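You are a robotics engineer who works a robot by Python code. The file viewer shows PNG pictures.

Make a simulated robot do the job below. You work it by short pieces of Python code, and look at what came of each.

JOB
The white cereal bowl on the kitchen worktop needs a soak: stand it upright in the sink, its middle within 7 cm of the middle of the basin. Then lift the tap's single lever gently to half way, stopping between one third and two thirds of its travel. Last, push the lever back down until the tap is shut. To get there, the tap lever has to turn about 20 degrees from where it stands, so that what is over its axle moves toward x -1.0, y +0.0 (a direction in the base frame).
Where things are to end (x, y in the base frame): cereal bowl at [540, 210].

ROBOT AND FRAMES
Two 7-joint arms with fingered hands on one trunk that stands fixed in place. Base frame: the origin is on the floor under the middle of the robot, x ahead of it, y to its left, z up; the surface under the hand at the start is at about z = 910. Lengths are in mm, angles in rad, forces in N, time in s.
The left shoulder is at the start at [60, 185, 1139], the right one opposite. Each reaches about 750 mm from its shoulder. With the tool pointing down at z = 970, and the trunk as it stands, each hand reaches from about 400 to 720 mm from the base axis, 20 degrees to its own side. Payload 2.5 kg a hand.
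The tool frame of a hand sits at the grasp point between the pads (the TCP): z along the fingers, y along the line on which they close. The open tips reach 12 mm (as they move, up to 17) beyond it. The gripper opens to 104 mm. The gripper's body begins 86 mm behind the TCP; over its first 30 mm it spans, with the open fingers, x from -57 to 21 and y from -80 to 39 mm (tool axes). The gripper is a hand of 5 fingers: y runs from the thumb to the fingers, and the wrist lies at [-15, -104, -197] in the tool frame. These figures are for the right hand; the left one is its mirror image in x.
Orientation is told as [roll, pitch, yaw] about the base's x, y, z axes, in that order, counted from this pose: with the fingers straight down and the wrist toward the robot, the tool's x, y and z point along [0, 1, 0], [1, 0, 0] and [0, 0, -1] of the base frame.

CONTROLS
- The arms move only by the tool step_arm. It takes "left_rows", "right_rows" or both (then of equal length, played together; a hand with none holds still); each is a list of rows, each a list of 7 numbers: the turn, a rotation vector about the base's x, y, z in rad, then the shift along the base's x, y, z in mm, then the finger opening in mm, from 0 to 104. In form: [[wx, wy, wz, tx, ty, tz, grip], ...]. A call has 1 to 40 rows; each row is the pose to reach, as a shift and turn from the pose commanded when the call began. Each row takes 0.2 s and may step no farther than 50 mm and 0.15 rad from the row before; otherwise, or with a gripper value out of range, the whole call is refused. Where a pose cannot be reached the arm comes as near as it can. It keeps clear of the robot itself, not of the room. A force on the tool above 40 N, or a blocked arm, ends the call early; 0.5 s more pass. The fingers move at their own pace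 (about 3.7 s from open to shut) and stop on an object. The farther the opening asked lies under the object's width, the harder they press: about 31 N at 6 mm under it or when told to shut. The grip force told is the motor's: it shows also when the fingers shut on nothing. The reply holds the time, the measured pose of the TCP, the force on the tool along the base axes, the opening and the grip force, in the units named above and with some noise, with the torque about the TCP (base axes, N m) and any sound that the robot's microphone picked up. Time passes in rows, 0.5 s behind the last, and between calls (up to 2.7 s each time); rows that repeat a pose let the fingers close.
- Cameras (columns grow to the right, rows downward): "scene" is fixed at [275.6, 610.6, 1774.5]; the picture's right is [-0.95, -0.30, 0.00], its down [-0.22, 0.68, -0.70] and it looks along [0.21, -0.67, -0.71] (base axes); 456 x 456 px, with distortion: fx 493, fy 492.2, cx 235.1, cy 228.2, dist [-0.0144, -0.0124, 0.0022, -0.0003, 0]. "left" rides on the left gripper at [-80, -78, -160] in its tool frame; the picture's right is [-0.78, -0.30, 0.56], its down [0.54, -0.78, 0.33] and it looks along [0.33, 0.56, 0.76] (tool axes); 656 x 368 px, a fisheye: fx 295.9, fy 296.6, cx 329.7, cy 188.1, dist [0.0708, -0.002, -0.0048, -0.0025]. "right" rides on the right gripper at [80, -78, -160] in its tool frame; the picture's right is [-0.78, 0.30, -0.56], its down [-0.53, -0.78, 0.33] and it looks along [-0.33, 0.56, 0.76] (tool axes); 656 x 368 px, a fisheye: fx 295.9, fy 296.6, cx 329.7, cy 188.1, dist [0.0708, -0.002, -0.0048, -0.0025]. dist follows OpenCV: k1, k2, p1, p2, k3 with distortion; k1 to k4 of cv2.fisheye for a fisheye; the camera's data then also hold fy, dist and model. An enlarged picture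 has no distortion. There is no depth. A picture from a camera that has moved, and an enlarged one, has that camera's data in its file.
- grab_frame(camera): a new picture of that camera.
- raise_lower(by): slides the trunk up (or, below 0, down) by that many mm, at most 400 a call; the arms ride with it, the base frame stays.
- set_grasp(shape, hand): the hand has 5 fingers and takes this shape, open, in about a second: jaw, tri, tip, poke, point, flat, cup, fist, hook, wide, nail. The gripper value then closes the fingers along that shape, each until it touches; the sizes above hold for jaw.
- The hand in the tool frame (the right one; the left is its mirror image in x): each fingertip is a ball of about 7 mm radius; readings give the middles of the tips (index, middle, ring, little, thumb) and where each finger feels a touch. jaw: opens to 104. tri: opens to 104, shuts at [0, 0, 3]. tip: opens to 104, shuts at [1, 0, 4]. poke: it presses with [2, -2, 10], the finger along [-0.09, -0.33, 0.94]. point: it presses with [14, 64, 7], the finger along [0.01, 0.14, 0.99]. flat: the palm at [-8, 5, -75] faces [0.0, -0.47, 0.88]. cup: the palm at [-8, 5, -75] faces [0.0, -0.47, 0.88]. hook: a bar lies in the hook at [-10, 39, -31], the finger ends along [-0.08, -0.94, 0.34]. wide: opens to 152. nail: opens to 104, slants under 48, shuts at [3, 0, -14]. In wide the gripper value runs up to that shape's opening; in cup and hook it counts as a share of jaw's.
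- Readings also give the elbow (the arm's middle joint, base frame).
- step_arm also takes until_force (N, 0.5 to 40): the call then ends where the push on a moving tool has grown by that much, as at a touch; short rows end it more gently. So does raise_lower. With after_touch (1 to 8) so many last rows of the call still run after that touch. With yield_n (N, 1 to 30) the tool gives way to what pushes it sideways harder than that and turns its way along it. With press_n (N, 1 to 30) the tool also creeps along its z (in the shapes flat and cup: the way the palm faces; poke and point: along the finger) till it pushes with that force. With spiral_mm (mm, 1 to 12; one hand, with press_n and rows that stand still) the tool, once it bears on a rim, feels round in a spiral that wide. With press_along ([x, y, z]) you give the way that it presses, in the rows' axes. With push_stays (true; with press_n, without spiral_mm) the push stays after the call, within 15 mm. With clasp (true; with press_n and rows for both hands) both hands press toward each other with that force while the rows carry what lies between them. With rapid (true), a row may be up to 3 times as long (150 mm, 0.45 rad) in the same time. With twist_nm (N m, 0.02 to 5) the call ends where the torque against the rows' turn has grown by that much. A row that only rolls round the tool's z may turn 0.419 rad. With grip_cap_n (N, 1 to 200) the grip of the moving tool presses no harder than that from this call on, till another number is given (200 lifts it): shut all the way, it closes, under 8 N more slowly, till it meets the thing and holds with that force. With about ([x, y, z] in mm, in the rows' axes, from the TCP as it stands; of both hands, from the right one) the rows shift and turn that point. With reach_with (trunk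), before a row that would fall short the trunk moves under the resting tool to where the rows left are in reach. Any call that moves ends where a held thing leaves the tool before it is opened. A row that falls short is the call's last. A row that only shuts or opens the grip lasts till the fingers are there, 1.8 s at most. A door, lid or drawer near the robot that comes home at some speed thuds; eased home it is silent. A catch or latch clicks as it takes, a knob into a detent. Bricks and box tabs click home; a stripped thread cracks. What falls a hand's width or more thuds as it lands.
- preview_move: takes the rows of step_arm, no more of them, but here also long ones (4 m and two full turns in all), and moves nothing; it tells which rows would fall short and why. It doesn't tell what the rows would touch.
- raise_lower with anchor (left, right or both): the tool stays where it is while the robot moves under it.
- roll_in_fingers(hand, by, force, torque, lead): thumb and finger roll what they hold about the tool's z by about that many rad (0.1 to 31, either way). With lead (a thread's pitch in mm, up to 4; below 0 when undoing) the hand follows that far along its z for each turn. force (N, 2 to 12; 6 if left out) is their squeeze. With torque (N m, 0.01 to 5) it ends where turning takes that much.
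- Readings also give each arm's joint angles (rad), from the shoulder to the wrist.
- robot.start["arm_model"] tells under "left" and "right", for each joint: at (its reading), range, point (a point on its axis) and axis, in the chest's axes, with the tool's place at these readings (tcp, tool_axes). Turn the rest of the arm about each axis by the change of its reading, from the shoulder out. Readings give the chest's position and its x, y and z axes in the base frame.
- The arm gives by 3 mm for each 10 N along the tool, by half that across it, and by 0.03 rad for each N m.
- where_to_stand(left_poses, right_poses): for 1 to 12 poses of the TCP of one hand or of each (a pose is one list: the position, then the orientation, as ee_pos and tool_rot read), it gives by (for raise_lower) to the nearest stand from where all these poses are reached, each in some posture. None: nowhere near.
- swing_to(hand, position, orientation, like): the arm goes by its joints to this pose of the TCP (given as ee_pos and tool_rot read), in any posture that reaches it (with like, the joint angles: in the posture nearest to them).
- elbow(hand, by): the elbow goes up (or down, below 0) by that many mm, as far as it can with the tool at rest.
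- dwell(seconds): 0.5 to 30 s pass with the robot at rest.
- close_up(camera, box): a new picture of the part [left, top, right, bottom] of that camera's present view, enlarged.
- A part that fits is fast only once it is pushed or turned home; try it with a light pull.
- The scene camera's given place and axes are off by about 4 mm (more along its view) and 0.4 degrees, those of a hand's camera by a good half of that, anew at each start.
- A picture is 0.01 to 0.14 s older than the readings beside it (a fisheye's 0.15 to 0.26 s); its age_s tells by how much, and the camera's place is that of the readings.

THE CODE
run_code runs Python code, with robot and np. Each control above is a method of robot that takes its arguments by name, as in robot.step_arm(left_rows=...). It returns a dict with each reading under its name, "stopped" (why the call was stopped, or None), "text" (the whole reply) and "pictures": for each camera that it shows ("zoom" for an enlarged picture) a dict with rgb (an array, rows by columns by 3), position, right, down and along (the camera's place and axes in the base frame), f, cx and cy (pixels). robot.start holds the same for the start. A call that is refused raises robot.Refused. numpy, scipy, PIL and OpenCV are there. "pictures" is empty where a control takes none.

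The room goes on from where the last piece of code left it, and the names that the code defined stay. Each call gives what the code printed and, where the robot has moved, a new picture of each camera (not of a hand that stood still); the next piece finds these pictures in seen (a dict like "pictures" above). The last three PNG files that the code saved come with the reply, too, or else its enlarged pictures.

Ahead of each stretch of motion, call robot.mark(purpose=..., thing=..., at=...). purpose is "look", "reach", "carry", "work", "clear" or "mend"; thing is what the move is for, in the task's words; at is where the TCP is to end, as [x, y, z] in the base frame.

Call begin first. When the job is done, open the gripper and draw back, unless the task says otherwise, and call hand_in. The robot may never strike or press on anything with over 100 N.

Request:
begin()

```text
The code runs in /workdir/runs/start0.
time_s: 0.0
left_ee_pos: [464.0, 234.6, 1211.6]
left_tool_rot: [0.0, 0.003, 0.002]
left_contact_force: [-0.1, -0.3, 0.5]
left_ft_torque: [0.0, 0.03, 0.01]
left_grip_width: 103.5
left_gripper_force: 0.2
left_shape: jaw
left_fingertips: [[-5.5, 57.7, 2.3], [10.7, 58.8, 3.9], [28.3, 60.3, -0.2], [43.4, 56.7, -19.6], [0.1, -58.6, 2.4]]
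left_joint angles: [1.822, 0.768, -0.81, 1.538, 1.239, -2.018, 0.583]
left_elbow: [255.6, 364.1, 1203.4]
right_ee_pos: [488.0, -252.5, 1262.8]
right_tool_rot: [-0.002, 0.001, 0.002]
right_contact_force: [0.5, 0.5, 0.2]
right_ft_torque: [0.01, 0.03, -0.01]
right_grip_width: 103.5
right_gripper_force: 0.1
right_shape: jaw
right_fingertips: [[6.1, 58.3, 2.7], [-10.7, 58.8, 4.1], [-27.3, 59.0, -0.1], [-42.3, 57.1, -18.9], [-0.3, -59.1, 1.7]]
right_joint angles: [2.079, 0.689, -1.026, 1.166, -1.866, 1.939, -2.749]
right_elbow: [244.6, -344.1, 1253.5]
trunk travel left (down, up): [-694.0, 156.0]
chest position: [4.6, 0.0, 1139.5]
chest axes: [[1.0, -0.0002, -0.004], [0.0002, 1.0, 0.0], [0.004, 0.0, 1.0]]
at 0 s; pictures: scene, right, left
```

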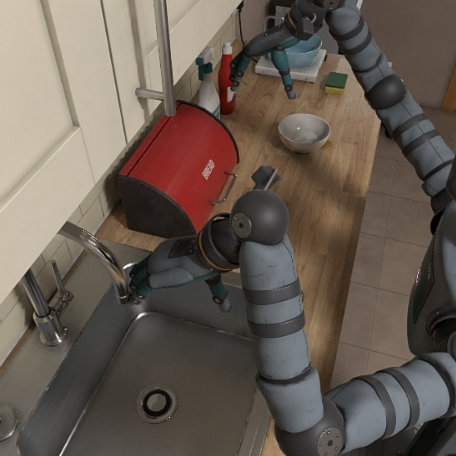

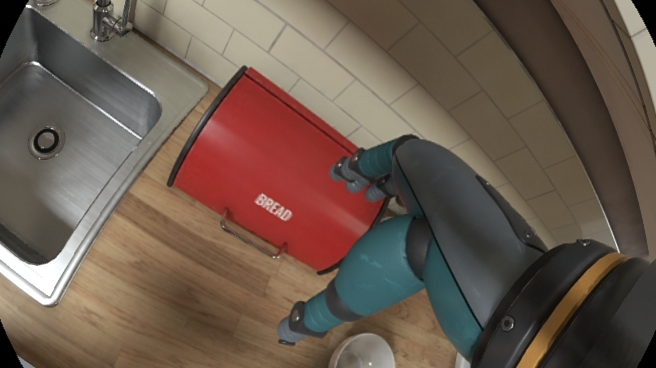

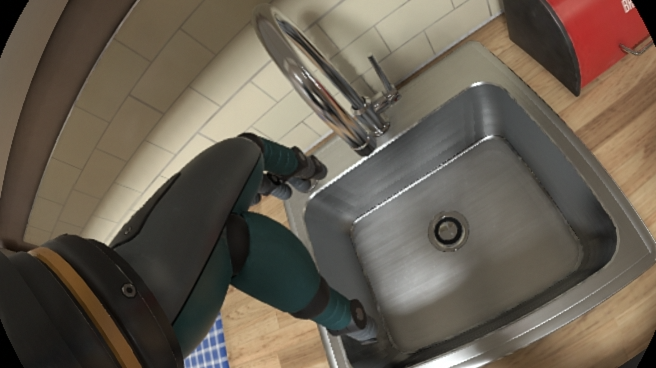

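```python
import numpy as np, cv2, json
from PIL import Image
S=robot.start
print(S.keys())
for k,p in S['pictures'].items():
    print(k,{a:b for a,b in p.items() if a!='rgb'})
print(S['arm_model'])
z1=robot.close_up(camera='scene',box=[265,95,345,175])
print(z1['text'])
z2=robot.close_up(camera='scene',box=[0,210,150,360])
z3=robot.close_up(camera='left',box=[320,40,440,160])
print({a:b for a,b in z3['pictures']['zoom'].items() if a!='rgb'})
```

```text
dict_keys(['stopped', 'text', 'time_s', 'left_ee_pos', 'left_tool_rot', 'left_contact_force', 'left_ft_torque', 'left_grip_width', 'left_gripper_force', 'left_shape', 'left_fingertips', 'left_joint angles', 'left_elbow', 'right_ee_pos', 'right_tool_rot', 'right_contact_force', 'right_ft_torque', 'right_grip_width', 'right_gripper_force', 'right_shape', 'right_fingertips', 'right_joint angles', 'right_elbow', 'trunk travel left (down, up)', 'chest position', 'chest axes', 'pictures', 'arm_model'])
scene {'position': array([ 275.6,  610.6, 1774.5]), 'right': array([-0.9534, -0.3017,  0.    ]), 'down': array([-0.2156,  0.6812, -0.6996]), 'along': array([ 0.2111, -0.667 , -0.7145]), 'f': 493.0, 'cx': 235.1, 'cy': 228.2, 'fy': 492.2, 'dist': array([-0.0144, -0.0124,  0.0022, -0.0003,  0.    ]), 'model': 'radial', 'age_s': 0.056}
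right {'position': array([ 407.4, -173.5, 1422.5]), 'right': array([ 0.2978, -0.7758,  0.5563]), 'down': array([-0.7767, -0.5357, -0.3314]), 'along': array([ 0.5551, -0.3334, -0.762 ]), 'f': 295.9, 'cx': 329.7, 'cy': 188.1, 'fy': 296.6, 'dist': array([ 0.0708, -0.002 , -0.0048, -0.0025]), 'model': 'fisheye', 'age_s': 0.16}
left {'position': array([ 387.7,  153.6, 1370.9]), 'right': array([-0.2977, -0.7749, -0.5575]), 'down': array([-0.7765,  0.5364, -0.3308]), 'along': array([ 0.5554,  0.3345, -0.7614]), 'f': 295.9, 'cx': 329.7, 'cy': 188.1, 'fy': 296.6, 'dist': array([ 0.0708, -0.002 , -0.0048, -0.0025]), 'model': 'fisheye', 'age_s': 0.203}
{'left': {'at': [1.82143, 0.76829, -0.80966, 1.53816, 1.23936, -2.01725, 0.58311], 'range': [[-1.15192, 2.96706], [-0.40143, 2.56563], [-2.56563, 2.56563], [0.03491, 2.51327], [-2.86234, 2.86234], [-2.00713, 2.00713], [-3.00197, 3.00197]], 'point': [[55.5, 124.8, 0.2], [55.5, 185.0, 0.2], [111.9, 241.3, 14.9], [249.7, 362.2, 65.0], [290.8, 335.8, 133.3], [349.0, 249.5, 272.0], [382.4, 249.5, 228.3]], 'axis': [[0.0, -1.0, 0.0], [-0.2519, 0.0, 0.9677], [-0.696, -0.6949, -0.1812], [0.6462, -0.496, -0.58], [-0.3357, 0.4978, -0.7997], [-0.4378, -0.8341, -0.3355], [-0.6074, -0.0007, 0.7944]], 'slides': [False, False, False, False, False, False, False], 'tcp': [454.8, 234.7, 75.5], 'tool_axes': [[0.0004, 1.0, 0.0012], [1.0, -0.0004, 0.007], [0.007, 0.0012, -1.0]]}, 'right': {'at': [2.07851, 0.68906, -1.02538, 1.1664, -1.86646, 1.93836, -2.74959], 'range': [[-1.15192, 2.96706], [-0.40143, 2.56563], [-2.56563, 2.56563], [0.03491, 2.51327], [-2.86234, 2.86234], [-2.00713, 2.00713], [-3.00197, 3.00197]], 'point': [[55.5, -124.8, 0.2], [55.5, -185.0, 0.2], [110.0, -236.5, 30.8], [241.6, -343.5, 116.6], [290.3, -331.3, 183.9], [371.3, -269.4, 324.2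], [404.7, -269.5, 280.5]], 'axis': [[0.0, -1.0, 0.0], [0.4896, 0.0, -0.8719], [0.673, -0.6359, 0.3779], [-0.7062, -0.4003, 0.584], [0.467, 0.3565, 0.8092], [-0.3033, 0.9242, -0.2322], [0.6073, -0.0003, -0.7945]], 'slides': [False, False, False, False, False, False, False], 'tcp': [477.1, -254.5, 127.7], 'tool_axes': [[0.0003, 1.0, -0.0002], [1.0, -0.0003, 0.0069], [0.0069, -0.0002, -1.0]]}}
5.66 times; it has an f, cx and cy of its own
{'position': array([ 387.7,  153.6, 1370.9]), 'right': array([-0.2977, -0.7749, -0.5575]), 'down': array([-0.7765,  0.5364, -0.3308]), 'along': array([ 0.5554,  0.3345, -0.7614]), 'f': 1420.0, 'cx': 57.6, 'cy': 791.0, 'age_s': 0.203}
at 0 s; pictures: 002_zoom.png, 003_zoom.png, 004_zoom.png
```

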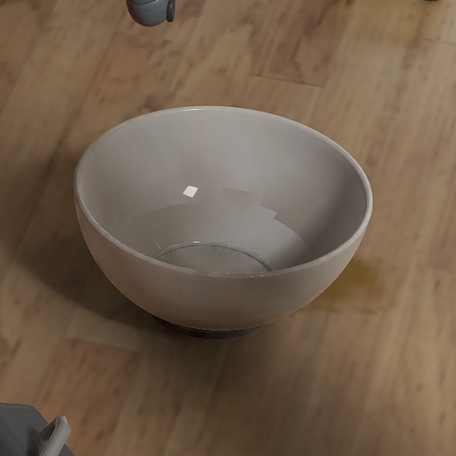

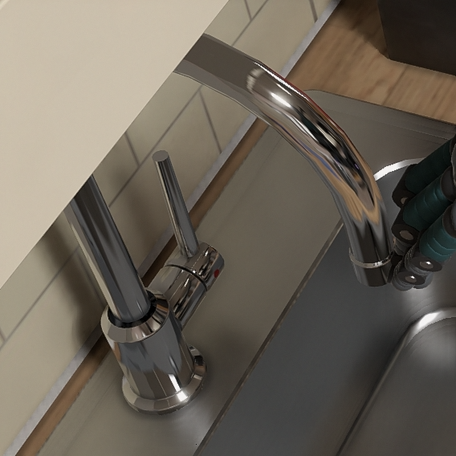

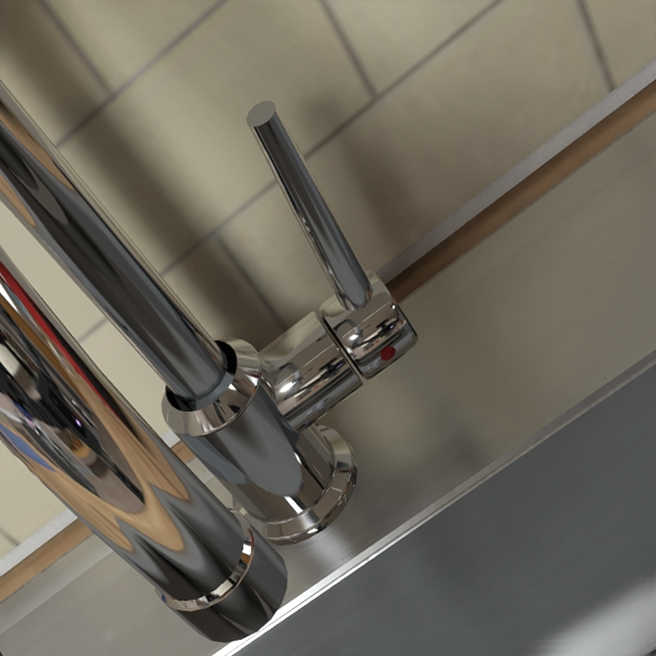

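```python
def ray(p,u,v):
    m=p.get('model')
    fx=p['f']; fy=p.get('fy',fx)
    K=np.array([[fx,0,p['cx']],[0,fy,p['cy']],[0,0,1.]])
    pt=np.array([[[u,v]]],float)
    if m=='fisheye': x,y=cv2.fisheye.undistortPoints(pt,K,np.array(p['dist'],float))[0,0]
    elif m is not None and 'dist' in p: x,y=cv2.undistortPoints(pt,K,np.array(p['dist'],float))[0,0]
    else: x,y=(u-p['cx'])/fx,(v-p['cy'])/fy
    d=x*np.array(p['right'])+y*np.array(p['down'])+np.array(p['along'])
    return np.array(p['position'],float),d/np.linalg.norm(d)
def proj(p,P):
    P=np.atleast_2d(np.array(P,float))-p['position']
    c=np.stack([P@p['right'],P@p['down'],P@p['along']],1)
    fx=p['f']; fy=p.get('fy',fx)
    K=np.array([[fx,0,p['cx']],[0,fy,p['cy']],[0,0,1.]])
    m=p.get('model')
    if m=='fisheye': return cv2.fisheye.projectPoints(c[None],np.zeros(3),np.zeros(3),K,np.array(p['dist'],float))[0][0]
    if m is not None and 'dist' in p: return cv2.projectPoints(c,np.zeros(3),np.zeros(3),K,np.array(p['dist'],float))[0][:,0]
    return np.stack([fx*c[:,0]/c[:,2]+p['cx'],fy*c[:,1]/c[:,2]+p['cy']],1)
def onz(p,u,v,z):
    o,d=ray(p,u,v); return o+d*(z-o[2])/d[2]
def tri(*obs):
    A=np.zeros((3,3));b=np.zeros(3);R=[]
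    for p,u,v in obs:
        o,d=ray(p,u,v);M=np.eye(3)-np.outer(d,d);A+=M;b+=M@o;R.append((o,M))
    X=np.linalg.solve(A,b)
    return X.round(1),[round(float(np.linalg.norm(M@(X-o))),1) for o,M in R]
np.set_printoptions(suppress=True,precision=3)
P0=S['pictures']
Z1,Z2,Z3=[z['pictures']['zoom'] for z in (z1,z2,z3)]
print('lever tip',tri((Z2,160,156),(Z3,261,113)))
print('lever root',tri((Z2,190,252),(Z3,356,298)))
print('red dot',tri((Z2,217,273),(Z3,388,353)))
print('spout end',tri((Z2,375,277),(Z3,238,600)))
print('drain',tri((P0['scene'],156.5,403),(P0['left'],448,231),(P0['right'],46,141)))
z4=robot.close_up(camera='right',box=[80,0,150,60]);Z4=z4['pictures']['zoom']
z5=robot.close_up(camera='right',box=[315,298,415,368]);Z5=z5['pictures']['zoom']
z6=robot.close_up(camera='scene',box=[180,0,400,220]);Z6=z6['pictures']['zoom']
```

```text
lever tip (array([ 786.5,  137.9, 1064.9]), [2.2, 2.2])
lever root (array([786. , 145. , 975.1]), [2.4, 2.4])
red dot (array([768.2, 146.7, 960.9]), [2.7, 2.7])
spout end (array([ 595.1,  207.6, 1110.4]), [1.4, 1.4])
drain (array([575.2, 207.6, 743.8]), [6.9, 0.4, 6.8])
at 0 s; pictures: 005_zoom.png, 006_zoom.png, 007_zoom.png
```

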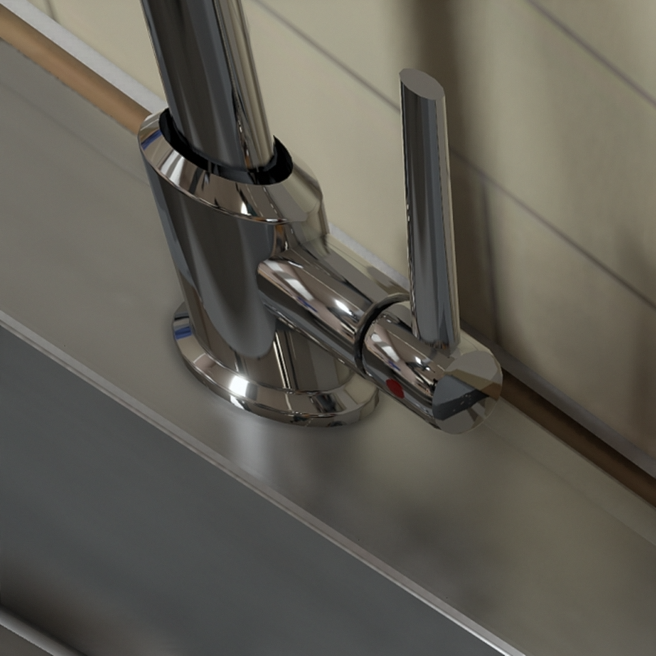

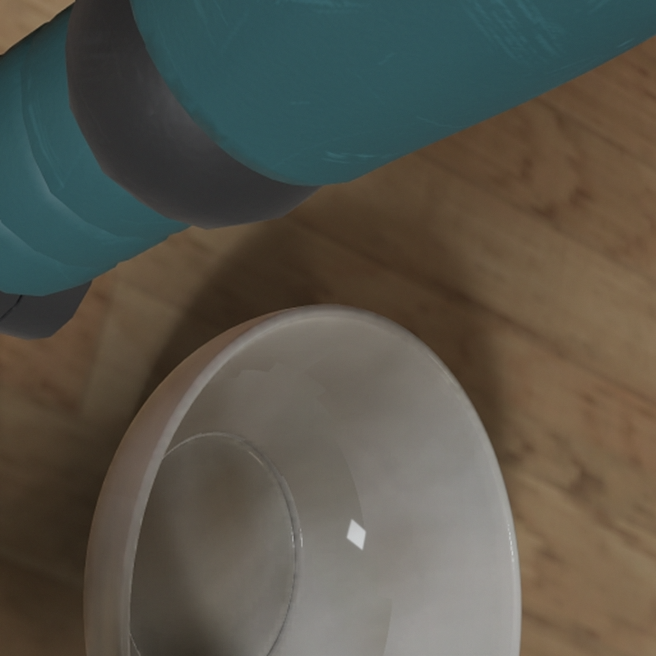

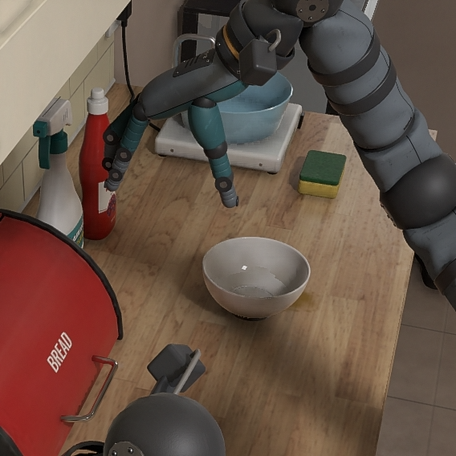

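```python
from scipy.optimize import least_squares
print('lever tip',tri((Z2,160,156),(Z3,261,113),(Z4,422,84)), tri((Z3,261,113),(Z4,422,84)))
print('lever root',tri((Z2,190,252),(Z3,356,298),(Z4,437,337)), tri((Z3,356,298),(Z4,437,337)))
print('red dot',tri((Z2,217,273),(Z3,388,353),(Z4,395,388)), tri((Z3,388,353),(Z4,395,388)))
print('drain',tri((P0['left'],448,231),(P0['right'],46,141)))
rim1=[(75,185),(90,147),(130,119),(200,106),(270,114),(330,140),(362,172),(373,205),(360,238),(320,264),(270,276),(220,277),(160,267),(110,241),(85,213)]
rim2=[(315,305),(400,325),(460,390),(500,470),(519,570),(521,640),(260,325),(200,378),(155,450),(128,540),(118,640)]
def res(q):
    r=[]
    for p,pts in((Z1,rim1),(Z5,rim2)):
        for u,v in pts:
            X=onz(p,u,v,q[2]); r.append(np.hypot(X[0]-q[0],X[1]-q[1])-q[3])
    return r
s=least_squares(res,[400,-450,980,70]);print(s.x,np.round(s.fun,1))
for z in (910,915,920):
    print(z,'foot front',[onz(Z1,u,v,z) for u,v in[(155,321),(210,338),(262,326)]])
    print('inner ring',[onz(Z1,u,v,z) for u,v in[(155,256),(200,243),(272,270)]],[onz(Z5,u,v,z) for u,v in[(210,433),(300,540),(275,650)]])
L=P0['left'];Rr=P0['right']
print('sink rim L',[onz(L,u,v,912) for u,v in[(480,84),(616,250),(305,205),(350,365),(390,140),(550,150),(500,330)]])
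print('sink rim R',[onz(Rr,u,v,912) for u,v in[(160,105),(40,265),(100,55),(105,185)]])
print('sink floor L',[onz(L,u,v,745) for u,v in[(495,136),(580,255),(352,222),(395,350),(420,180),(540,190),(490,320)]])
print('bread',[onz(Rr,u,v,912) for u,v in[(170,186),(320,274)]], tri((Rr,246,67),(P0['scene'],118,175)), tri((Rr,222,225),(P0['scene'],222,203)),tri((Rr,277,257),(P0['scene'],236,176)))
print('counter edge',[onz(P0['scene'],u,v,910) for u,v in[(380,125),(350,280),(335,350)]])
print('sponge',onz(Z6,320,190,910),'scale',onz(Z6,280,175,910),onz(Z6,157,157,910),'bottle',onz(Z6,98,238,910))
Image.fromarray(cv2.resize(P0['scene']['rgb'],None,fx=2.2,fy=2.2,interpolation=cv2.INTER_CUBIC)).save('a.png')
Image.fromarray(cv2.resize(P0['left']['rgb'],None,fx=2,fy=2,interpolation=cv2.INTER_CUBIC)).save('b.png')
Image.fromarray(cv2.resize(P0['right']['rgb'],None,fx=2,fy=2,interpolation=cv2.INTER_CUBIC)).save('c.png')
```

```text
lever tip (array([ 779.6,  140.5, 1068.7]), [5.2, 1.5, 4.8]) (array([ 773.1,  139.1, 1070.8]), [1.6, 1.6])
lever root (array([780.1, 147. , 978.5]), [5.3, 1.0, 4.9]) (array([774.5, 145.9, 980.7]), [2.0, 2.0])
red dot (array([762.2, 148.7, 964.7]), [5.6, 1.1, 5.1]) (array([756.6, 147.6, 967. ]), [1.9, 1.9])
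drain (array([571.9, 207.5, 742.7]), [3.3, 3.3])
[ 440.686 -565.382  981.764   72.713] [ 3.5  3.8  4.8  3.4  1.1 -1.3 -2.6 -1.6 -0.3  0.   0.3  0.9  3.   2.8
  2.5 -4.9 -4.8 -4.8 -2.2 -0.1  2.  -4.7 -3.3 -0.9  0.7  2.8]
910 foot front [array([ 467.365, -545.169,  910.   ]), array([ 437.486, -539.632,  910.   ]), array([ 414.269, -557.54 ,  910.   ])]
inner ring [array([ 480.052, -600.483,  910.   ]), array([ 459.963, -619.103,  910.   ]), array([ 418.886, -606.785,  910.   ])] [array([ 468.676, -565.965,  910.   ]), array([ 450.824, -611.227,  910.   ]), array([ 420.026, -610.123,  910.   ])]
915 foot front [array([ 466.256, -538.485,  915.   ]), array([ 436.549, -532.979,  915.   ]), array([ 413.467, -550.784,  915.   ])]
inner ring [array([ 478.87 , -593.479,  915.   ]), array([ 458.897, -611.991,  915.   ]), array([ 418.058, -599.744,  915.   ])] [array([ 468.078, -562.136,  915.   ]), array([ 450.4  , -606.957,  915.   ]), array([ 419.903, -605.864,  915.   ])]
920 foot front [array([ 465.146, -531.8  ,  920.   ]), array([ 435.613, -526.326,  920.   ]), array([ 412.665, -544.028,  920.   ])]
inner ring [array([ 477.687, -586.474,  920.   ]), array([ 457.831, -604.878,  920.   ]), array([ 417.229, -592.703,  920.   ])] [array([ 467.48 , -558.307,  920.   ]), array([ 449.976, -602.686,  920.   ]), array([ 419.779, -601.604,  920.   ])]
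sink rim L [array([722.145,   1.804, 912.   ]), array([369.375,  -2.283, 912.   ]), array([722.946, 422.573, 912.   ]), array([396.84 , 436.328, 912.   ]), array([734.668, 201.108, 912.   ]), array([544.717, -10.258, 912.   ]), array([358.548, 192.147, 912.   ])]
sink rim R [array([712.758,  -5.427, 912.   ]), array([365.113,  -6.93 , 912.   ]), array([727.537, 165.897, 912.   ]), array([527.792, -22.896, 912.   ])]
sink floor L [array([702.07 ,   5.773, 745.   ]), array([394.124,   6.216, 745.   ]), array([717.646, 404.537, 745.   ]), array([396.808, 421.279, 745.   ]), array([714.63 , 205.615, 745.   ]), array([543.734,   0.532, 745.   ]), array([373.831, 215.09 , 745.   ])]
bread [array([ 589.419, -114.871,  912.   ]), array([ 590.391, -444.242,  912.   ])] (array([ 771.2, -114.2, 1076.7]), [6.9, 6.9]) (array([ 568.7, -223.4,  957.5]), [4.6, 4.6]) (array([ 567.4, -331.1,  958.5]), [4.0, 4.0])
counter edge [array([ 238.033, -760.457,  910.   ]), array([ 238.363, -119.687,  910.   ]), array([240.941,  65.491, 910.   ])]
sponge [ 404.326 -921.707  910.   ] scale [ 476.662 -949.93   910.   ] [ 690.981 -946.275  910.   ] bottle [ 708.916 -674.697  910.   ]
at 0 s; pictures: a.png, b.png, c.png
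```

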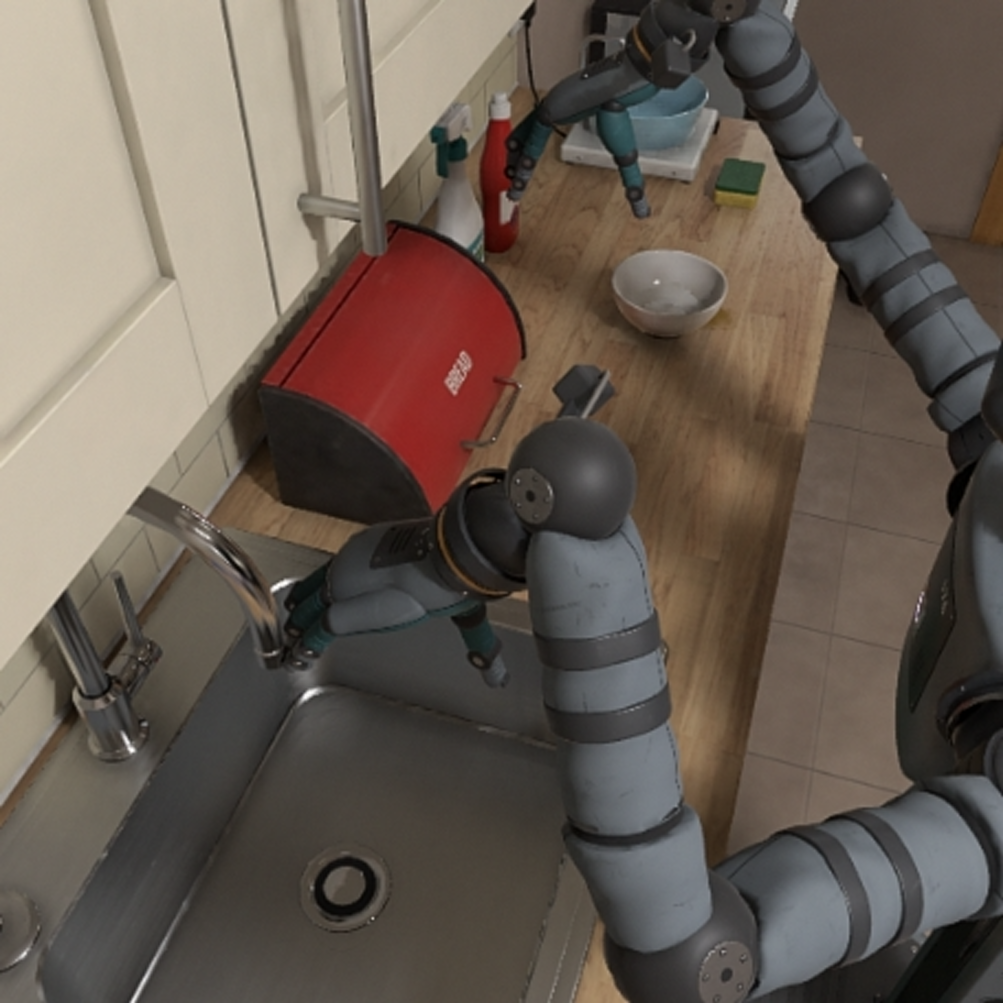

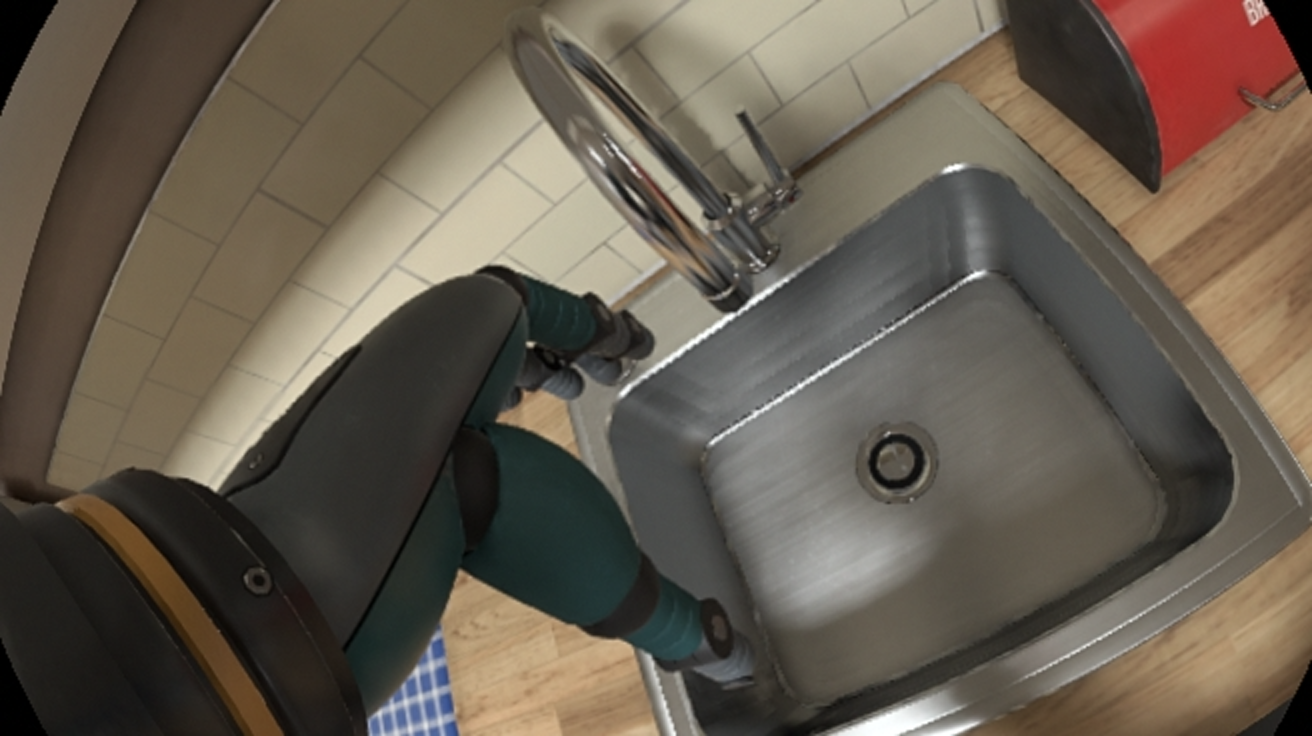

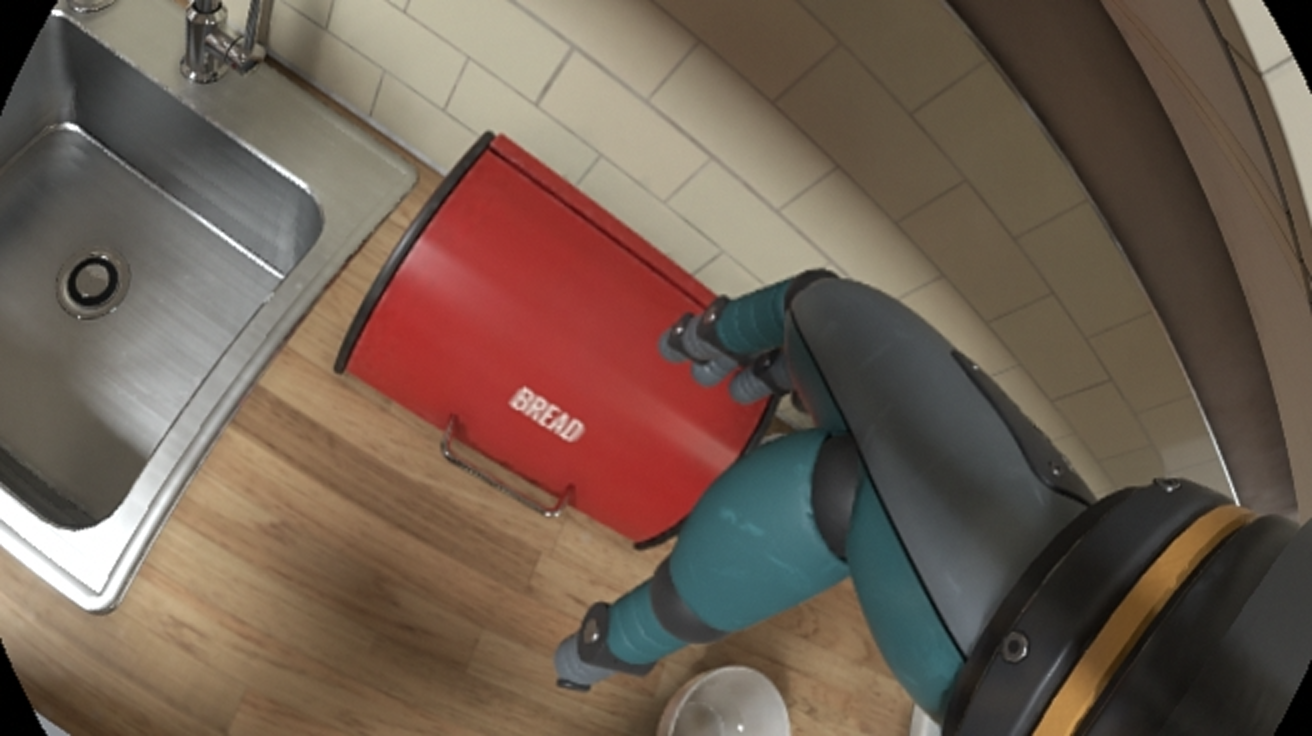

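```python
from scipy.spatial.transform import Rotation as Rot, Slerp
R0=np.array([[0,1,0],[1,0,0],[0,0,-1.]]).T
def RM(rpy): return Rot.from_euler('xyz',rpy).as_matrix()@R0
def RPY(R): return Rot.from_matrix(R@R0.T).as_euler('xyz')
for zr in (975,982):
    s=least_squares(lambda q:[np.hypot(*(onz(Z1,u,v,zr)[:2]-q[:2]))-q[2] for u,v in rim1],[440,-560,70]);print(zr,s.x,np.abs(s.fun).max())
    s2=least_squares(lambda q:[np.hypot(*(onz(Z5,u,v,zr)[:2]-q[:2]))-q[2] for u,v in rim2],[440,-560,70]);print('   right',s2.x,np.abs(s2.fun).max())
    c=s.x[:2]
    sil=[(75,200),(80,232),(95,263),(120,292),(150,314),(180,327),(210,332),(245,329),(280,318),(310,301),(340,272),(360,242),(372,210)]
    print([(h,round(min(np.hypot(*(onz(Z1,u,v,zr-h)[:2]-c)) for u,v in sil),1)) for h in range(0,70,6)])
# cupboard front-bottom edge and wall
def xz(p,u,v):
    o,d=ray(p,u,v);return o[[0,2]],d[[0,2]]/np.linalg.norm(d[[0,2]])
def isect(a,b):
    t=np.linalg.solve(np.stack([a[1],-b[1]],1),b[0]-a[0]);return a[0]+a[1]*t[0]
Sc=P0['scene']
print('cab edge dirs',[xz(Sc,u/2.2,v/2.2)[1] for u,v in[(0,665),(140,495),(520,15)]])
print('right cam lines',[xz(Rr,u/2,v/2)[1] for u,v in[(1150,290),(1103,0),(1290,450),(1225,0)]])
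print('left cam lines',[xz(L,u/2,v/2)[1] for u,v in[(150,205),(175,0),(20,400),(100,0)]])
print('wall foot',[onz(L,u/2,v/2,910) for u,v in[(870,115),(980,42)]],[onz(Rr,u/2,v/2,910) for u,v in[(370,125),(435,170)]])
print('column base',tri((Z3,198,383),(Z4,226,150)),tri((Z3,198,383),(Z4,226,150),(Z2,130,310)))
AM=S['arm_model']
def fk(hand,q,chest=np.array([4.6,0,1139.5]),CA=np.array(S['chest axes'])):
    m=AM[hand];R=np.eye(3);t=np.zeros(3);pts=[]
    for i in range(7):
        p=np.array(m['point'][i]);a=np.array(m['axis'][i])
        pts.append(R@p+t)
        Ri=Rot.from_rotvec(a/np.linalg.norm(a)*(q[i]-m['at'][i])).as_matrix()
        t=R@(p-Ri@p)+t;R=R@Ri
    tcp=R@np.array(m['tcp'])+t;Rt=R@np.array(m['tool_axes']).T
    C=CA.T
    return chest+C@tcp,C@Rt,np.array([chest+C@p for p in pts])
print(fk('left',S['left_joint angles']))
print(robot.where_to_stand(right_poses=[[380,-545,958,0,-0.3,-0.35],[515,158,790,0,-0.26,1.1]])['text'])
```

```text
975 [ 444.914 -575.303   74.723] 1.4791781076406068
   right [ 434.508 -572.459   74.971] 0.720185163931518
[(0, np.float64(74.4)), (6, np.float64(73.9)), (12, np.float64(72.2)), (18, np.float64(71.2)), (24, np.float64(67.8)), (30, np.float64(65.3)), (36, np.float64(61.5)), (42, np.float64(57.3)), (48, np.float64(51.4)), (54, np.float64(45.1)), (60, np.float64(37.9)), (66, np.float64(30.0))]
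982 [ 443.432 -564.919   74.068] 1.4662272168860824
   right [ 434.084 -566.218   73.798] 0.7089196982478967
[(0, np.float64(73.8)), (6, np.float64(73.2)), (12, np.float64(71.6)), (18, np.float64(70.5)), (24, np.float64(67.1)), (30, np.float64(64.7)), (36, np.float64(60.8)), (42, np.float64(56.5)), (48, np.float64(50.6)), (54, np.float64(44.1)), (60, np.float64(37.0)), (66, np.float64(29.0))]
cab edge dirs [array([ 0.612, -0.791]), array([ 0.609, -0.793]), array([ 0.61 , -0.792])]
right cam lines [array([ 0.992, -0.129]), array([0.998, 0.062]), array([0.998, 0.064]), array([0.972, 0.233])]
left cam lines [array([ 1.   , -0.015]), array([0.993, 0.119]), array([0.993, 0.12 ]), array([0.974, 0.225])]
wall foot [array([845.419,  26.844, 910.   ]), array([ 841.637, -118.217,  910.   ])] [array([836.12,  23.19, 910.  ]), array([836.394, -64.889, 910.   ])]
column base (array([774.9, 207.1, 994.9]), [2.3, 2.3]) (array([780.3, 208. , 994. ]), [0.9, 5.8, 6.7])
(array([ 459.667,  234.668, 1213.272]), array([[ 0.   ,  1.   ,  0.003],
       [ 1.   , -0.   ,  0.002],
       [ 0.002,  0.003, -1.   ]]), array([[  60.126,  124.789, 1139.478],
       [  60.138,  184.989, 1139.478],
       [ 116.615,  241.261, 1153.989],
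       [ 254.65 ,  362.087, 1203.621],
       [ 295.997,  335.66 , 1271.762],
       [ 354.689,  249.312, 1410.226],
       [ 387.905,  249.348, 1366.386]]))
by: -200.0
at 0 s; pictures: scene
```

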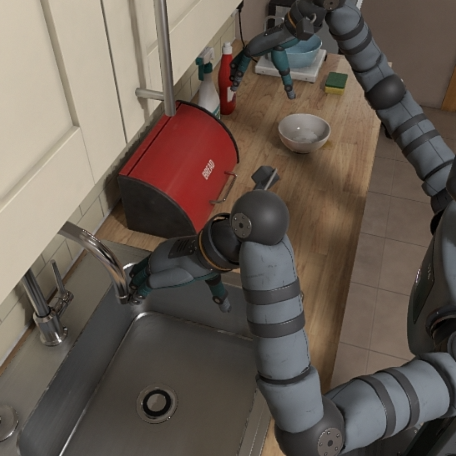

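```python
def ik(hand,pos,R,q0,chest=np.array([4.6,0,1139.5]),w=0.5):
    m=AM[hand];lo,hi=np.array(m['range']).T
    q0=np.clip(q0,lo+1e-3,hi-1e-3)
    def f(q):
        p,Rt,_=fk(hand,q,chest)
        return np.r_[p-pos,300*Rot.from_matrix(Rt@R.T).as_rotvec(),w*(q-q0)]
    s=least_squares(f,q0,bounds=(lo,hi))
    return s.x,np.linalg.norm(s.fun[:3]),np.linalg.norm(s.fun[3:6])/300
def row(p0,Ra,p,Rb,g): return [*map(float,Rot.from_matrix(Rb@Ra.T).as_rotvec()),*map(float,np.array(p)-p0),float(g)]
pr=np.array(S['right_ee_pos']);Rr0=RM(S['right_tool_rot'])
d=np.radians
for tilt in (10,15,20):
  for yaw in (35,45,55,65):
    R=RM([0,-d(tilt),d(yaw)]);p=np.array([545-65*np.cos(d(yaw)),210-65*np.sin(d(yaw)),790])
    q,e,er=ik('right',p,R,np.array(S['right_joint angles']))
    pts=fk('right',q)[2]
    print(tilt,yaw,q.round(2),round(e,1),round(er,3),'elbow',pts[3].round(),'wrist',pts[5].round(),'cam',(p+R@[80,-78,-160]).round())
rows=[row(pr,Rr0,[380,-545,1030],RM([0,-.3,-.35]),50),row(pr,Rr0,[380,-545,958],RM([0,-.3,-.35]),50),row(pr,Rr0,[380,-545,1030],RM([0,-.3,-.35]),50),row(pr,Rr0,[380,-200,1030],RM([0,-.3,.4]),50),row(pr,Rr0,[510,158,1010],RM([0,-.3,1.0]),50),row(pr,Rr0,[510,158,900],RM([0,-.3,1.0]),50),row(pr,Rr0,[510,158,790],RM([0,-.3,1.0]),50)]
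print(robot.preview_move(right_rows=rows)['text'])
```

```text
10 35 [ 1.01 -0.05 -1.46  1.19 -2.74  0.86 -2.27] 0.0 0.0 elbow [ 289. -152.  999.] wrist [388.  82. 966.] cam [360. 178. 934.]
10 45 [ 1.02  0.   -1.41  1.16 -2.53  0.73 -2.6 ] 0.0 0.0 elbow [ 291. -166. 1000.] wrist [413.  57. 966.] cam [369. 147. 934.]
10 55 [ 1.08  0.02 -1.45  1.06 -2.16  0.61 -3.  ] 0.0 0.0 elbow [ 299. -171. 1013.] wrist [441.  36. 966.] cam [382. 117. 934.]
10 65 [ 1.45 -0.02 -2.14  1.09 -1.57  0.19 -3.  ] 14.6 0.065 elbow [ 327. -163. 1097.] wrist [445.  22. 967.] cam [401.  90. 934.]
15 35 [ 1.02 -0.01 -1.55  1.26 -2.86  0.81 -2.1 ] 0.0 0.0 elbow [ 291. -163.  999.] wrist [376.  73. 953.] cam [350. 171. 924.]
15 45 [ 0.95  0.04 -1.38  1.22 -2.66  0.67 -2.55] 0.0 0.0 elbow [ 282. -178.  984.] wrist [402.  46. 953.] cam [360. 138. 924.]
15 55 [ 1.    0.07 -1.38  1.12 -2.26  0.54 -3.  ] 0.0 0.0 elbow [ 290. -184.  996.] wrist [433.  24. 953.] cam [375. 107. 924.]
15 65 [ 1.44  0.   -2.17  1.1  -1.57  0.06 -3.  ] 11.7 0.053 elbow [ 327. -170. 1094.] wrist [444.   9. 954.] cam [396.  79. 924.]
20 35 [ 1.57 -0.26 -2.42  1.28 -2.86  0.64 -1.  ] 3.5 0.025 elbow [ 318. -103. 1125.] wrist [366.  72. 945.] cam [341. 165. 914.]
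20 45 [ 0.86  0.07 -1.32  1.27 -2.8   0.61 -2.53] 0.0 0.0 elbow [ 269. -186.  967.] wrist [393.  36. 940.] cam [352. 130. 914.]
20 55 [ 0.94  0.11 -1.35  1.16 -2.33  0.46 -2.99] 0.0 0.0 elbow [ 281. -194.  983.] wrist [425.  13. 940.] cam [369.  98. 914.]
20 65 [ 1.45 -0.05 -2.33  0.97 -2.27 -0.19 -2.19] 0.0 0.0 elbow [ 326. -158. 1094.] wrist [461.  -5. 940.] cam [391.  69. 914.]
every row is in reach
right fingertips at the last pose, as now bent (base frame): [[533.0, 207.0, 805.0], [548.0, 198.0, 804.0], [562.0, 188.0, 808.0], [570.0, 174.0, 826.0], [477.0, 109.0, 771.0]]
at 0 s; pictures: scene
```

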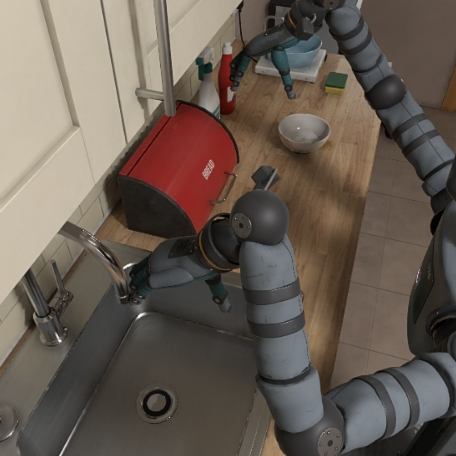

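```python
from scipy.interpolate import CubicSpline, PchipInterpolator
cmd={h:[np.array(S[h+'_ee_pos'],float),RM(S[h+'_tool_rot']),104.] for h in('left','right')}
def ease(n):
    t=np.arange(1,n+1)/n
    return 0.5-0.5*np.cos(np.pi*t)
def plan(h,wps,step=35,astep=0.1,n=None):
    p0,Ra,g0=cmd[h]
    P=np.array([p0]+[w[0] for w in wps],float);Rs=[Ra]+[w[1] for w in wps];G=[g0]+[w[2] for w in wps]
    seg=[max(np.linalg.norm(P[i+1]-P[i])/step,Rot.from_matrix(Rs[i+1]@Rs[i].T).magnitude()/astep,1e-3) for i in range(len(wps))]
    s=np.r_[0,np.cumsum(seg)]
    if n is None: n=int(min(40,max(3,np.ceil(s[-1]*1.5))))
    u=np.clip(ease(n)*s[-1],0,s[-1])
    pp=PchipInterpolator(s,P)(u);rr=Slerp(s,Rot.from_matrix(Rs))(u).as_matrix();gg=np.interp(u,s,G)
    return [row(p0,Ra,pp[i],rr[i],gg[i]) for i in range(n)],(P[-1],Rs[-1],G[-1])
def show(r,h):
    print('t',r['time_s'],'stopped',r['stopped'])
    for k in('ee_pos','tool_rot','contact_force','ft_torque','grip_width','gripper_force','fingertips','joint angles','elbow'):
        print(' ',k,r.get(h+'_'+k))
    print('  chest',r.get('chest position'),{k:v for k,v in r.items() if k not in S and k!='pictures'})
def go(h,wps,step=35,astep=0.1,n=None,**kw):
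    global last
    rows,end=plan(h,wps,step,astep,n)
    r=robot.step_arm(**{h+'_rows':rows},**kw);last=r
    if r['stopped']: cmd[h]=[np.array(r[h+'_ee_pos'],float),RM(r[h+'_tool_rot']),end[2]]
    else: cmd[h]=[np.array(end[0]),end[1],end[2]]
    show(r,h);return r
Rg=RM([0,-d(17),-d(20)])
def grasp_pt(c,yaw,z): 
    f=np.array([np.cos(yaw),np.sin(yaw)]);l=np.array([-f[1],f[0]])
    return np.r_[np.array(c)-67*f+8*l,z]
pg=grasp_pt([438,-570],-d(20),960)
pre=pg-62*Rg[:,2]
print(pg,pre,ik('right',pg,Rg,np.array(S['right_joint angles'])))
rows,_=plan('right',[(pre,Rg,50)])
pv=robot.preview_move(right_rows=rows);print(len(rows),pv['text'],pv.keys())
if 'every row is in reach' in pv['text']:
    robot.mark(purpose='reach',thing='white cereal bowl',at=[float(v) for v in pg])
    r=go('right',[(pre,Rg,50)])
```

```text
[ 377.777 -539.567  960.   ] [ 360.743 -533.367 1019.291] (array([ 1.926,  1.985, -1.858,  1.81 , -1.931,  0.722, -2.853]), np.float64(0.0022216006998658183), np.float64(8.631380802286865e-06))
17 every row is in reach
right fingertips at the last pose, as now bent (base frame): [[413.0, -549.0, 1034.0], [409.0, -566.0, 1034.0], [402.0, -581.0, 1037.0], [389.0, -593.0, 1055.0], [306.0, -516.0, 1001.0]] dict_keys(['stopped', 'text', 'every row is in reach', 'right fingertips at the last pose, as now bent (base frame)', 'pictures'])
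t 4.5 stopped None
  ee_pos [357.4, -535.5, 1020.5]
  tool_rot [0.005, -0.296, -0.348]
  contact_force [0.0, -0.9, -0.5]
  ft_torque [-0.01, 0.01, 0.0]
  grip_width 50.4
  gripper_force 0.0
  fingertips [[5.9, 30.8, 3.4], [-10.1, 32.7, 4.5], [-26.8, 32.9, 0.1], [-42.8, 35.6, -11.7], [0.5, -33.0, 2.8]]
  joint angles [1.805, 2.028, -1.541, 1.869, -1.785, 0.902, -2.913]
  elbow [-41.2, -436.9, 1116.6]
  chest [2.3, -1.9, 1138.6] {"right joints allow a turn about the tool's z of": [6.109, 0.0]}
at 5 s; pictures: scene, right
```

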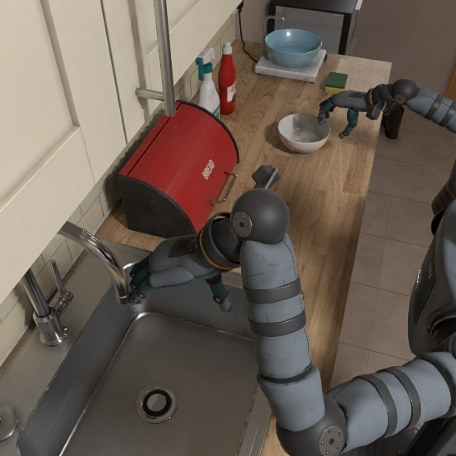

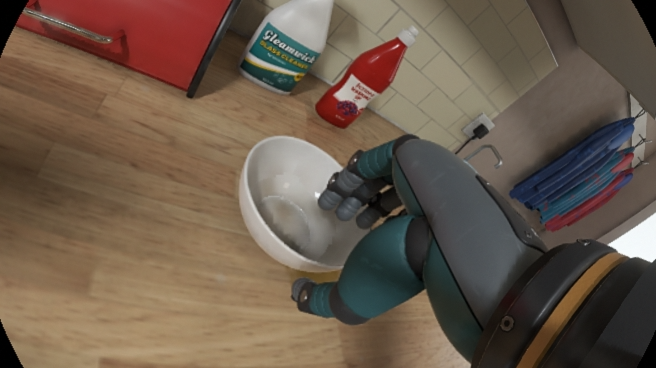

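```python
Z7=robot.close_up(camera='right',box=[225,120,385,280])['pictures']['zoom']
print({a:b for a,b in Z7.items() if a!='rgb'})
im=Z7['rgb'].copy()
th=np.linspace(0,2*np.pi,60)
for u,v in proj(Z7,np.c_[436+74*np.cos(th),-570+74*np.sin(th),np.full(60,978)]): cv2.circle(im,(int(u),int(v)),2,(255,0,0),-1)
Image.fromarray(im).save('a.png')
```

```text
{'position': array([ 270.3, -419.8, 1150.3]), 'right': array([-0.15 , -0.774,  0.615]), 'down': array([-0.788, -0.281, -0.547]), 'along': array([ 0.597, -0.567, -0.568]), 'f': 1150.7, 'cx': 432.7, 'cy': 276.9, 'age_s': 0.17}
at 5 s; pictures: a.png
```

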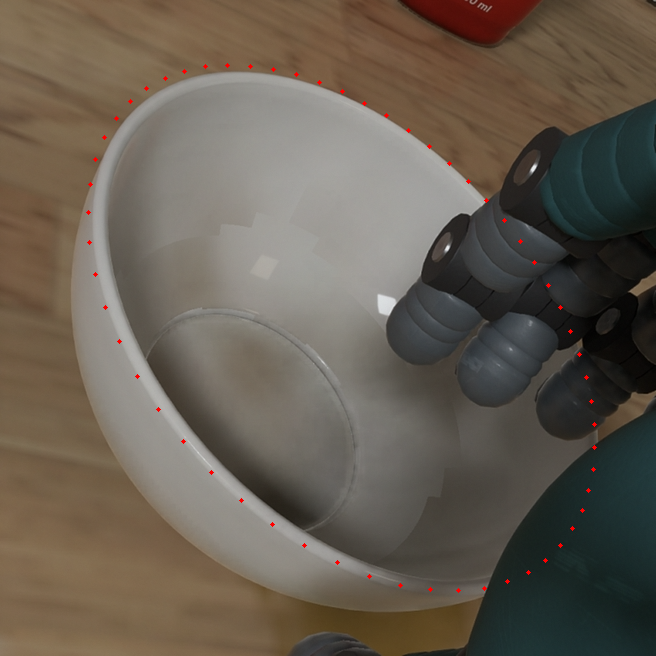

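```python
rim3=[(235,72),(165,86),(115,132),(94,205),(104,290),(143,375),(205,460),(275,520),(345,563),(430,589),(480,589),(597,435),(480,196),(408,131),(330,88)]
def res(q):
    return [np.hypot(*(onz(p,u,v,q[2])[:2]-q[:2]))-q[3] for p,pts in((Z7,rim3),(Z5,rim2)) for u,v in pts]
s=least_squares(res,[436,-570,978,74]);print(s.x,np.abs(s.fun).max())
bc=np.array([436,-571.])
pg=grasp_pt(bc,-d(20),959)+np.array([3.5,0.5,0])
print(pg)
r=go('right',[(pg,Rg,46)],step=14,until_force=8)
if not r['stopped']:
    r=robot.step_arm(right_rows=[[0,0,0,0,0,0,0]]*2);cmd['right'][2]=0;show(r,'right');print(r['text'])
```

```text
[ 435.75  -570.451  977.729   73.542] 1.9048819864428879
[ 379.277 -540.067  959.   ]
t 7.6 stopped None
  ee_pos [375.4, -540.5, 959.5]
  tool_rot [0.005, -0.294, -0.348]
  contact_force [0.0, 0.5, -0.4]
  ft_torque [0.02, 0.0, 0.0]
  grip_width 47.0
  gripper_force 0.1
  fingertips [[6.7, 30.1, 4.7], [-11.4, 30.5, 4.3], [-27.5, 31.1, -0.1], [-43.5, 33.1, -11.9], [0.1, -31.5, 2.9]]
  joint angles [1.792, 1.984, -1.777, 1.81, -1.888, 0.667, -2.848]
  elbow [-28.6, -442.3, 1116.4]
  chest [3.2, -0.8, 1140.0] {"right joints allow a turn about the tool's z of": [3.665, 0.0]}
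t 10.1 stopped None
  ee_pos [376.6, -540.8, 961.1]
  tool_rot [0.005, -0.294, -0.347]
  contact_force [1.6, -0.3, 1.4]
  ft_torque [0.04, -0.02, 0.04]
  grip_width 1.0
  gripper_force 30.4
  fingertips [[6.1, 7.4, 4.5], [-10.2, 6.1, 1.9], [-27.8, 7.1, -0.4], [-42.5, 14.3, -13.8], [2.4, -11.0, 2.2]]
  joint angles [1.792, 1.984, -1.775, 1.81, -1.883, 0.668, -2.852]
  elbow [-28.6, -442.3, 1116.4]
  chest [2.9, -0.7, 1140.4] {'left_mean force': [0.03, -0.12, 0.14], 'right_mean force': [0.48, 0.04, 1.11], 'right_touch': [[6.0, 4.0, 5.6], [-9.9, 1.5, 2.8], [-28.4, 2.7, 0.2], [-43.7, 8.9, -13.5], [1.2, -6.2, 3.0]], "right joints allow a turn about the tool's z of": [3.665, 0.0]}
time_s: 10.1
left_ee_pos: [463.2, 232.9, 1211.6]
left_tool_rot: [0.0, 0.003, 0.002]
left_contact_force: [-0.5, 0.5, -0.4]
left_mean force: [0.03, -0.12, 0.14]
left_ft_torque: [0.0, -0.01, -0.03]
left_grip_width: 103.5
left_gripper_force: 0.0
left_shape: jaw
left_fingertips: [[-5.5, 57.7, 2.3], [10.7, 58.8, 3.9], [28.3, 60.3, -0.2], [43.4, 56.7, -19.6], [0.1, -58.6, 2.4]]
left_joint angles: [1.819, 0.766, -0.812, 1.534, 1.237, -2.014, 0.581]
left_elbow: [256.8, 360.4, 1205.5]
right_ee_pos: [376.6, -540.8, 961.1]
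right_tool_rot: [0.005, -0.294, -0.347]
right_contact_force: [1.6, -0.3, 1.4]
right_mean force: [0.48, 0.04, 1.11]
right_ft_torque: [0.04, -0.02, 0.04]
right_grip_width: 1.0
right_gripper_force: 30.4
right_shape: jaw
right_fingertips: [[6.1, 7.4, 4.5], [-10.2, 6.1, 1.9], [-27.8, 7.1, -0.4], [-42.5, 14.3, -13.8], [2.4, -11.0, 2.2]]
right_touch: [[6.0, 4.0, 5.6], [-9.9, 1.5, 2.8], [-28.4, 2.7, 0.2], [-43.7, 8.9, -13.5], [1.2, -6.2, 3.0]]
right_joint angles: [1.792, 1.984, -1.775, 1.81, -1.883, 0.668, -2.852]
right_elbow: [-28.6, -442.3, 1116.4]
right joints allow a turn about the tool's z of: [3.665, 0.0]
trunk travel left (down, up): [-694.0, 156.0]
chest position: [2.9, -0.7, 1140.4]
chest axes: [[1.0, 0.0, -0.0024], [0.0, 1.0, 0.0006], [0.0024, -0.0006, 1.0]]
at 10 s; pictures: scene, right
```

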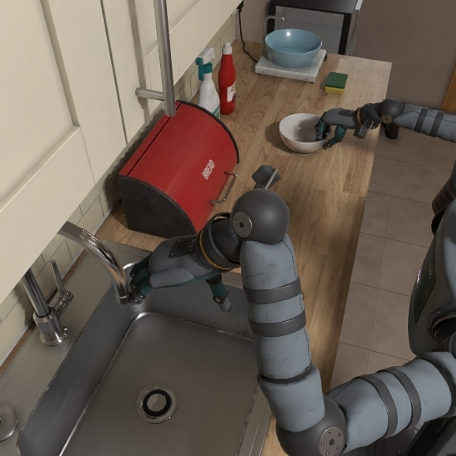

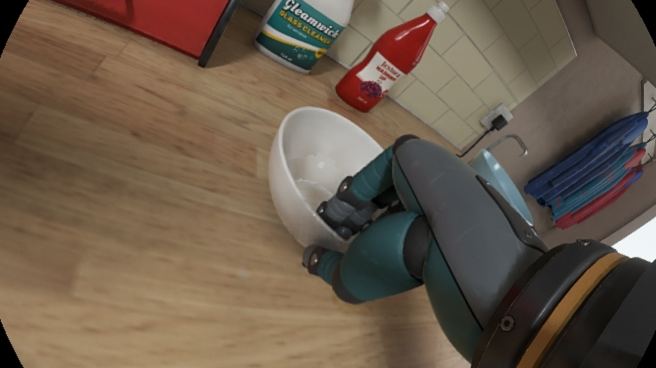

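```python
Z8=robot.close_up(camera='right',box=[250,95,420,265])['pictures']['zoom']
Rp=RM([0,-d(17),d(47)])
pl=grasp_pt([560,214],d(47),793)
print(pl)
robot.mark(purpose='carry',thing='white cereal bowl',at=[float(v) for v in pl])
r=go('right',[(pg+[0,4,55],Rg,0)],step=14)
print(r['text'])
Z9=robot.close_up(camera='right',box=[250,95,420,265])['pictures']['zoom']
Image.fromarray(np.hstack([Z8['rgb'],Z9['rgb']])).save('a.png')
wps=[([392,-290,1025],RM([0,-d(17),d(5)]),0),([445,0,1022],RM([0,-d(17),d(33)]),0),(np.r_[pl[:2]-[6,12],985],Rp,0),(np.r_[pl[:2],880],Rp,0)]
rows,_=plan('right',wps,step=38)
print(len(rows),robot.preview_move(right_rows=rows)['text'])
rows,_=plan('right',wps+[(pl,Rp,0)],step=38)
print(len(rows),robot.preview_move(right_rows=rows)['text'])
```

```text
[508.455 170.455 793.   ]
t 11.7 stopped None
  ee_pos [377.1, -538.1, 1014.2]
  tool_rot [0.006, -0.295, -0.355]
  contact_force [-0.5, 0.1, -3.0]
  ft_torque [0.15, 0.16, 0.0]
  grip_width 0.5
  gripper_force 30.7
  fingertips [[7.0, 8.8, 5.0], [-9.4, 6.4, 3.9], [-26.3, 7.7, 0.8], [-42.5, 14.3, -13.8], [2.9, -9.5, 2.0]]
  joint angles [1.791, 1.967, -1.578, 1.824, -1.819, 0.859, -2.873]
  elbow [-17.6, -441.1, 1120.6]
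  chest [3.1, -1.1, 1140.6] {'right_touch': [[7.1, 4.9, 5.6], [-9.2, 0.8, 3.1], [-28.1, 3.6, -1.4], [-44.0, 9.3, -13.0], [1.5, -6.5, 4.3]], "right joints allow a turn about the tool's z of": [3.316, 0.0]}
time_s: 11.7
left_ee_pos: [463.3, 232.5, 1211.7]
left_tool_rot: [0.0, 0.003, 0.002]
left_contact_force: [0.9, 0.3, 0.4]
left_ft_torque: [0.02, -0.01, -0.03]
left_grip_width: 103.5
left_gripper_force: 0.0
left_shape: jaw
left_fingertips: [[-5.5, 57.7, 2.3], [10.7, 58.8, 3.9], [28.3, 60.3, -0.2], [43.4, 56.7, -19.6], [0.1, -58.6, 2.4]]
left_joint angles: [1.819, 0.768, -0.812, 1.534, 1.237, -2.014, 0.579]
left_elbow: [256.8, 360.4, 1205.5]
right_ee_pos: [377.1, -538.1, 1014.2]
right_tool_rot: [0.006, -0.295, -0.355]
right_contact_force: [-0.5, 0.1, -3.0]
right_ft_torque: [0.15, 0.16, 0.0]
right_grip_width: 0.5
right_gripper_force: 30.7
right_shape: jaw
right_fingertips: [[7.0, 8.8, 5.0], [-9.4, 6.4, 3.9], [-26.3, 7.7, 0.8], [-42.5, 14.3, -13.8], [2.9, -9.5, 2.0]]
right_touch: [[7.1, 4.9, 5.6], [-9.2, 0.8, 3.1], [-28.1, 3.6, -1.4], [-44.0, 9.3, -13.0], [1.5, -6.5, 4.3]]
right_joint angles: [1.791, 1.967, -1.578, 1.824, -1.819, 0.859, -2.873]
right_elbow: [-17.6, -441.1, 1120.6]
right joints allow a turn about the tool's z of: [3.316, 0.0]
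trunk travel left (down, up): [-694.0, 156.0]
chest position: [3.1, -1.1, 1140.6]
chest axes: [[1.0, 0.0, -0.0029], [0.0, 1.0, 0.0016], [0.0029, -0.0016, 1.0]]
33 every row is in reach
right fingertips at the last pose, as now bent (base frame): [[508.0, 181.0, 879.0], [518.0, 167.0, 879.0], [530.0, 155.0, 883.0], [543.0, 147.0, 897.0], [498.0, 163.0, 876.0]]
36 every row is in reach
right fingertips at the last pose, as now bent (base frame): [[508.0, 181.0, 792.0], [518.0, 167.0, 792.0], [530.0, 155.0, 796.0], [543.0, 147.0, 810.0], [498.0, 163.0, 789.0]]
at 12 s; pictures: scene, right, a.png
```

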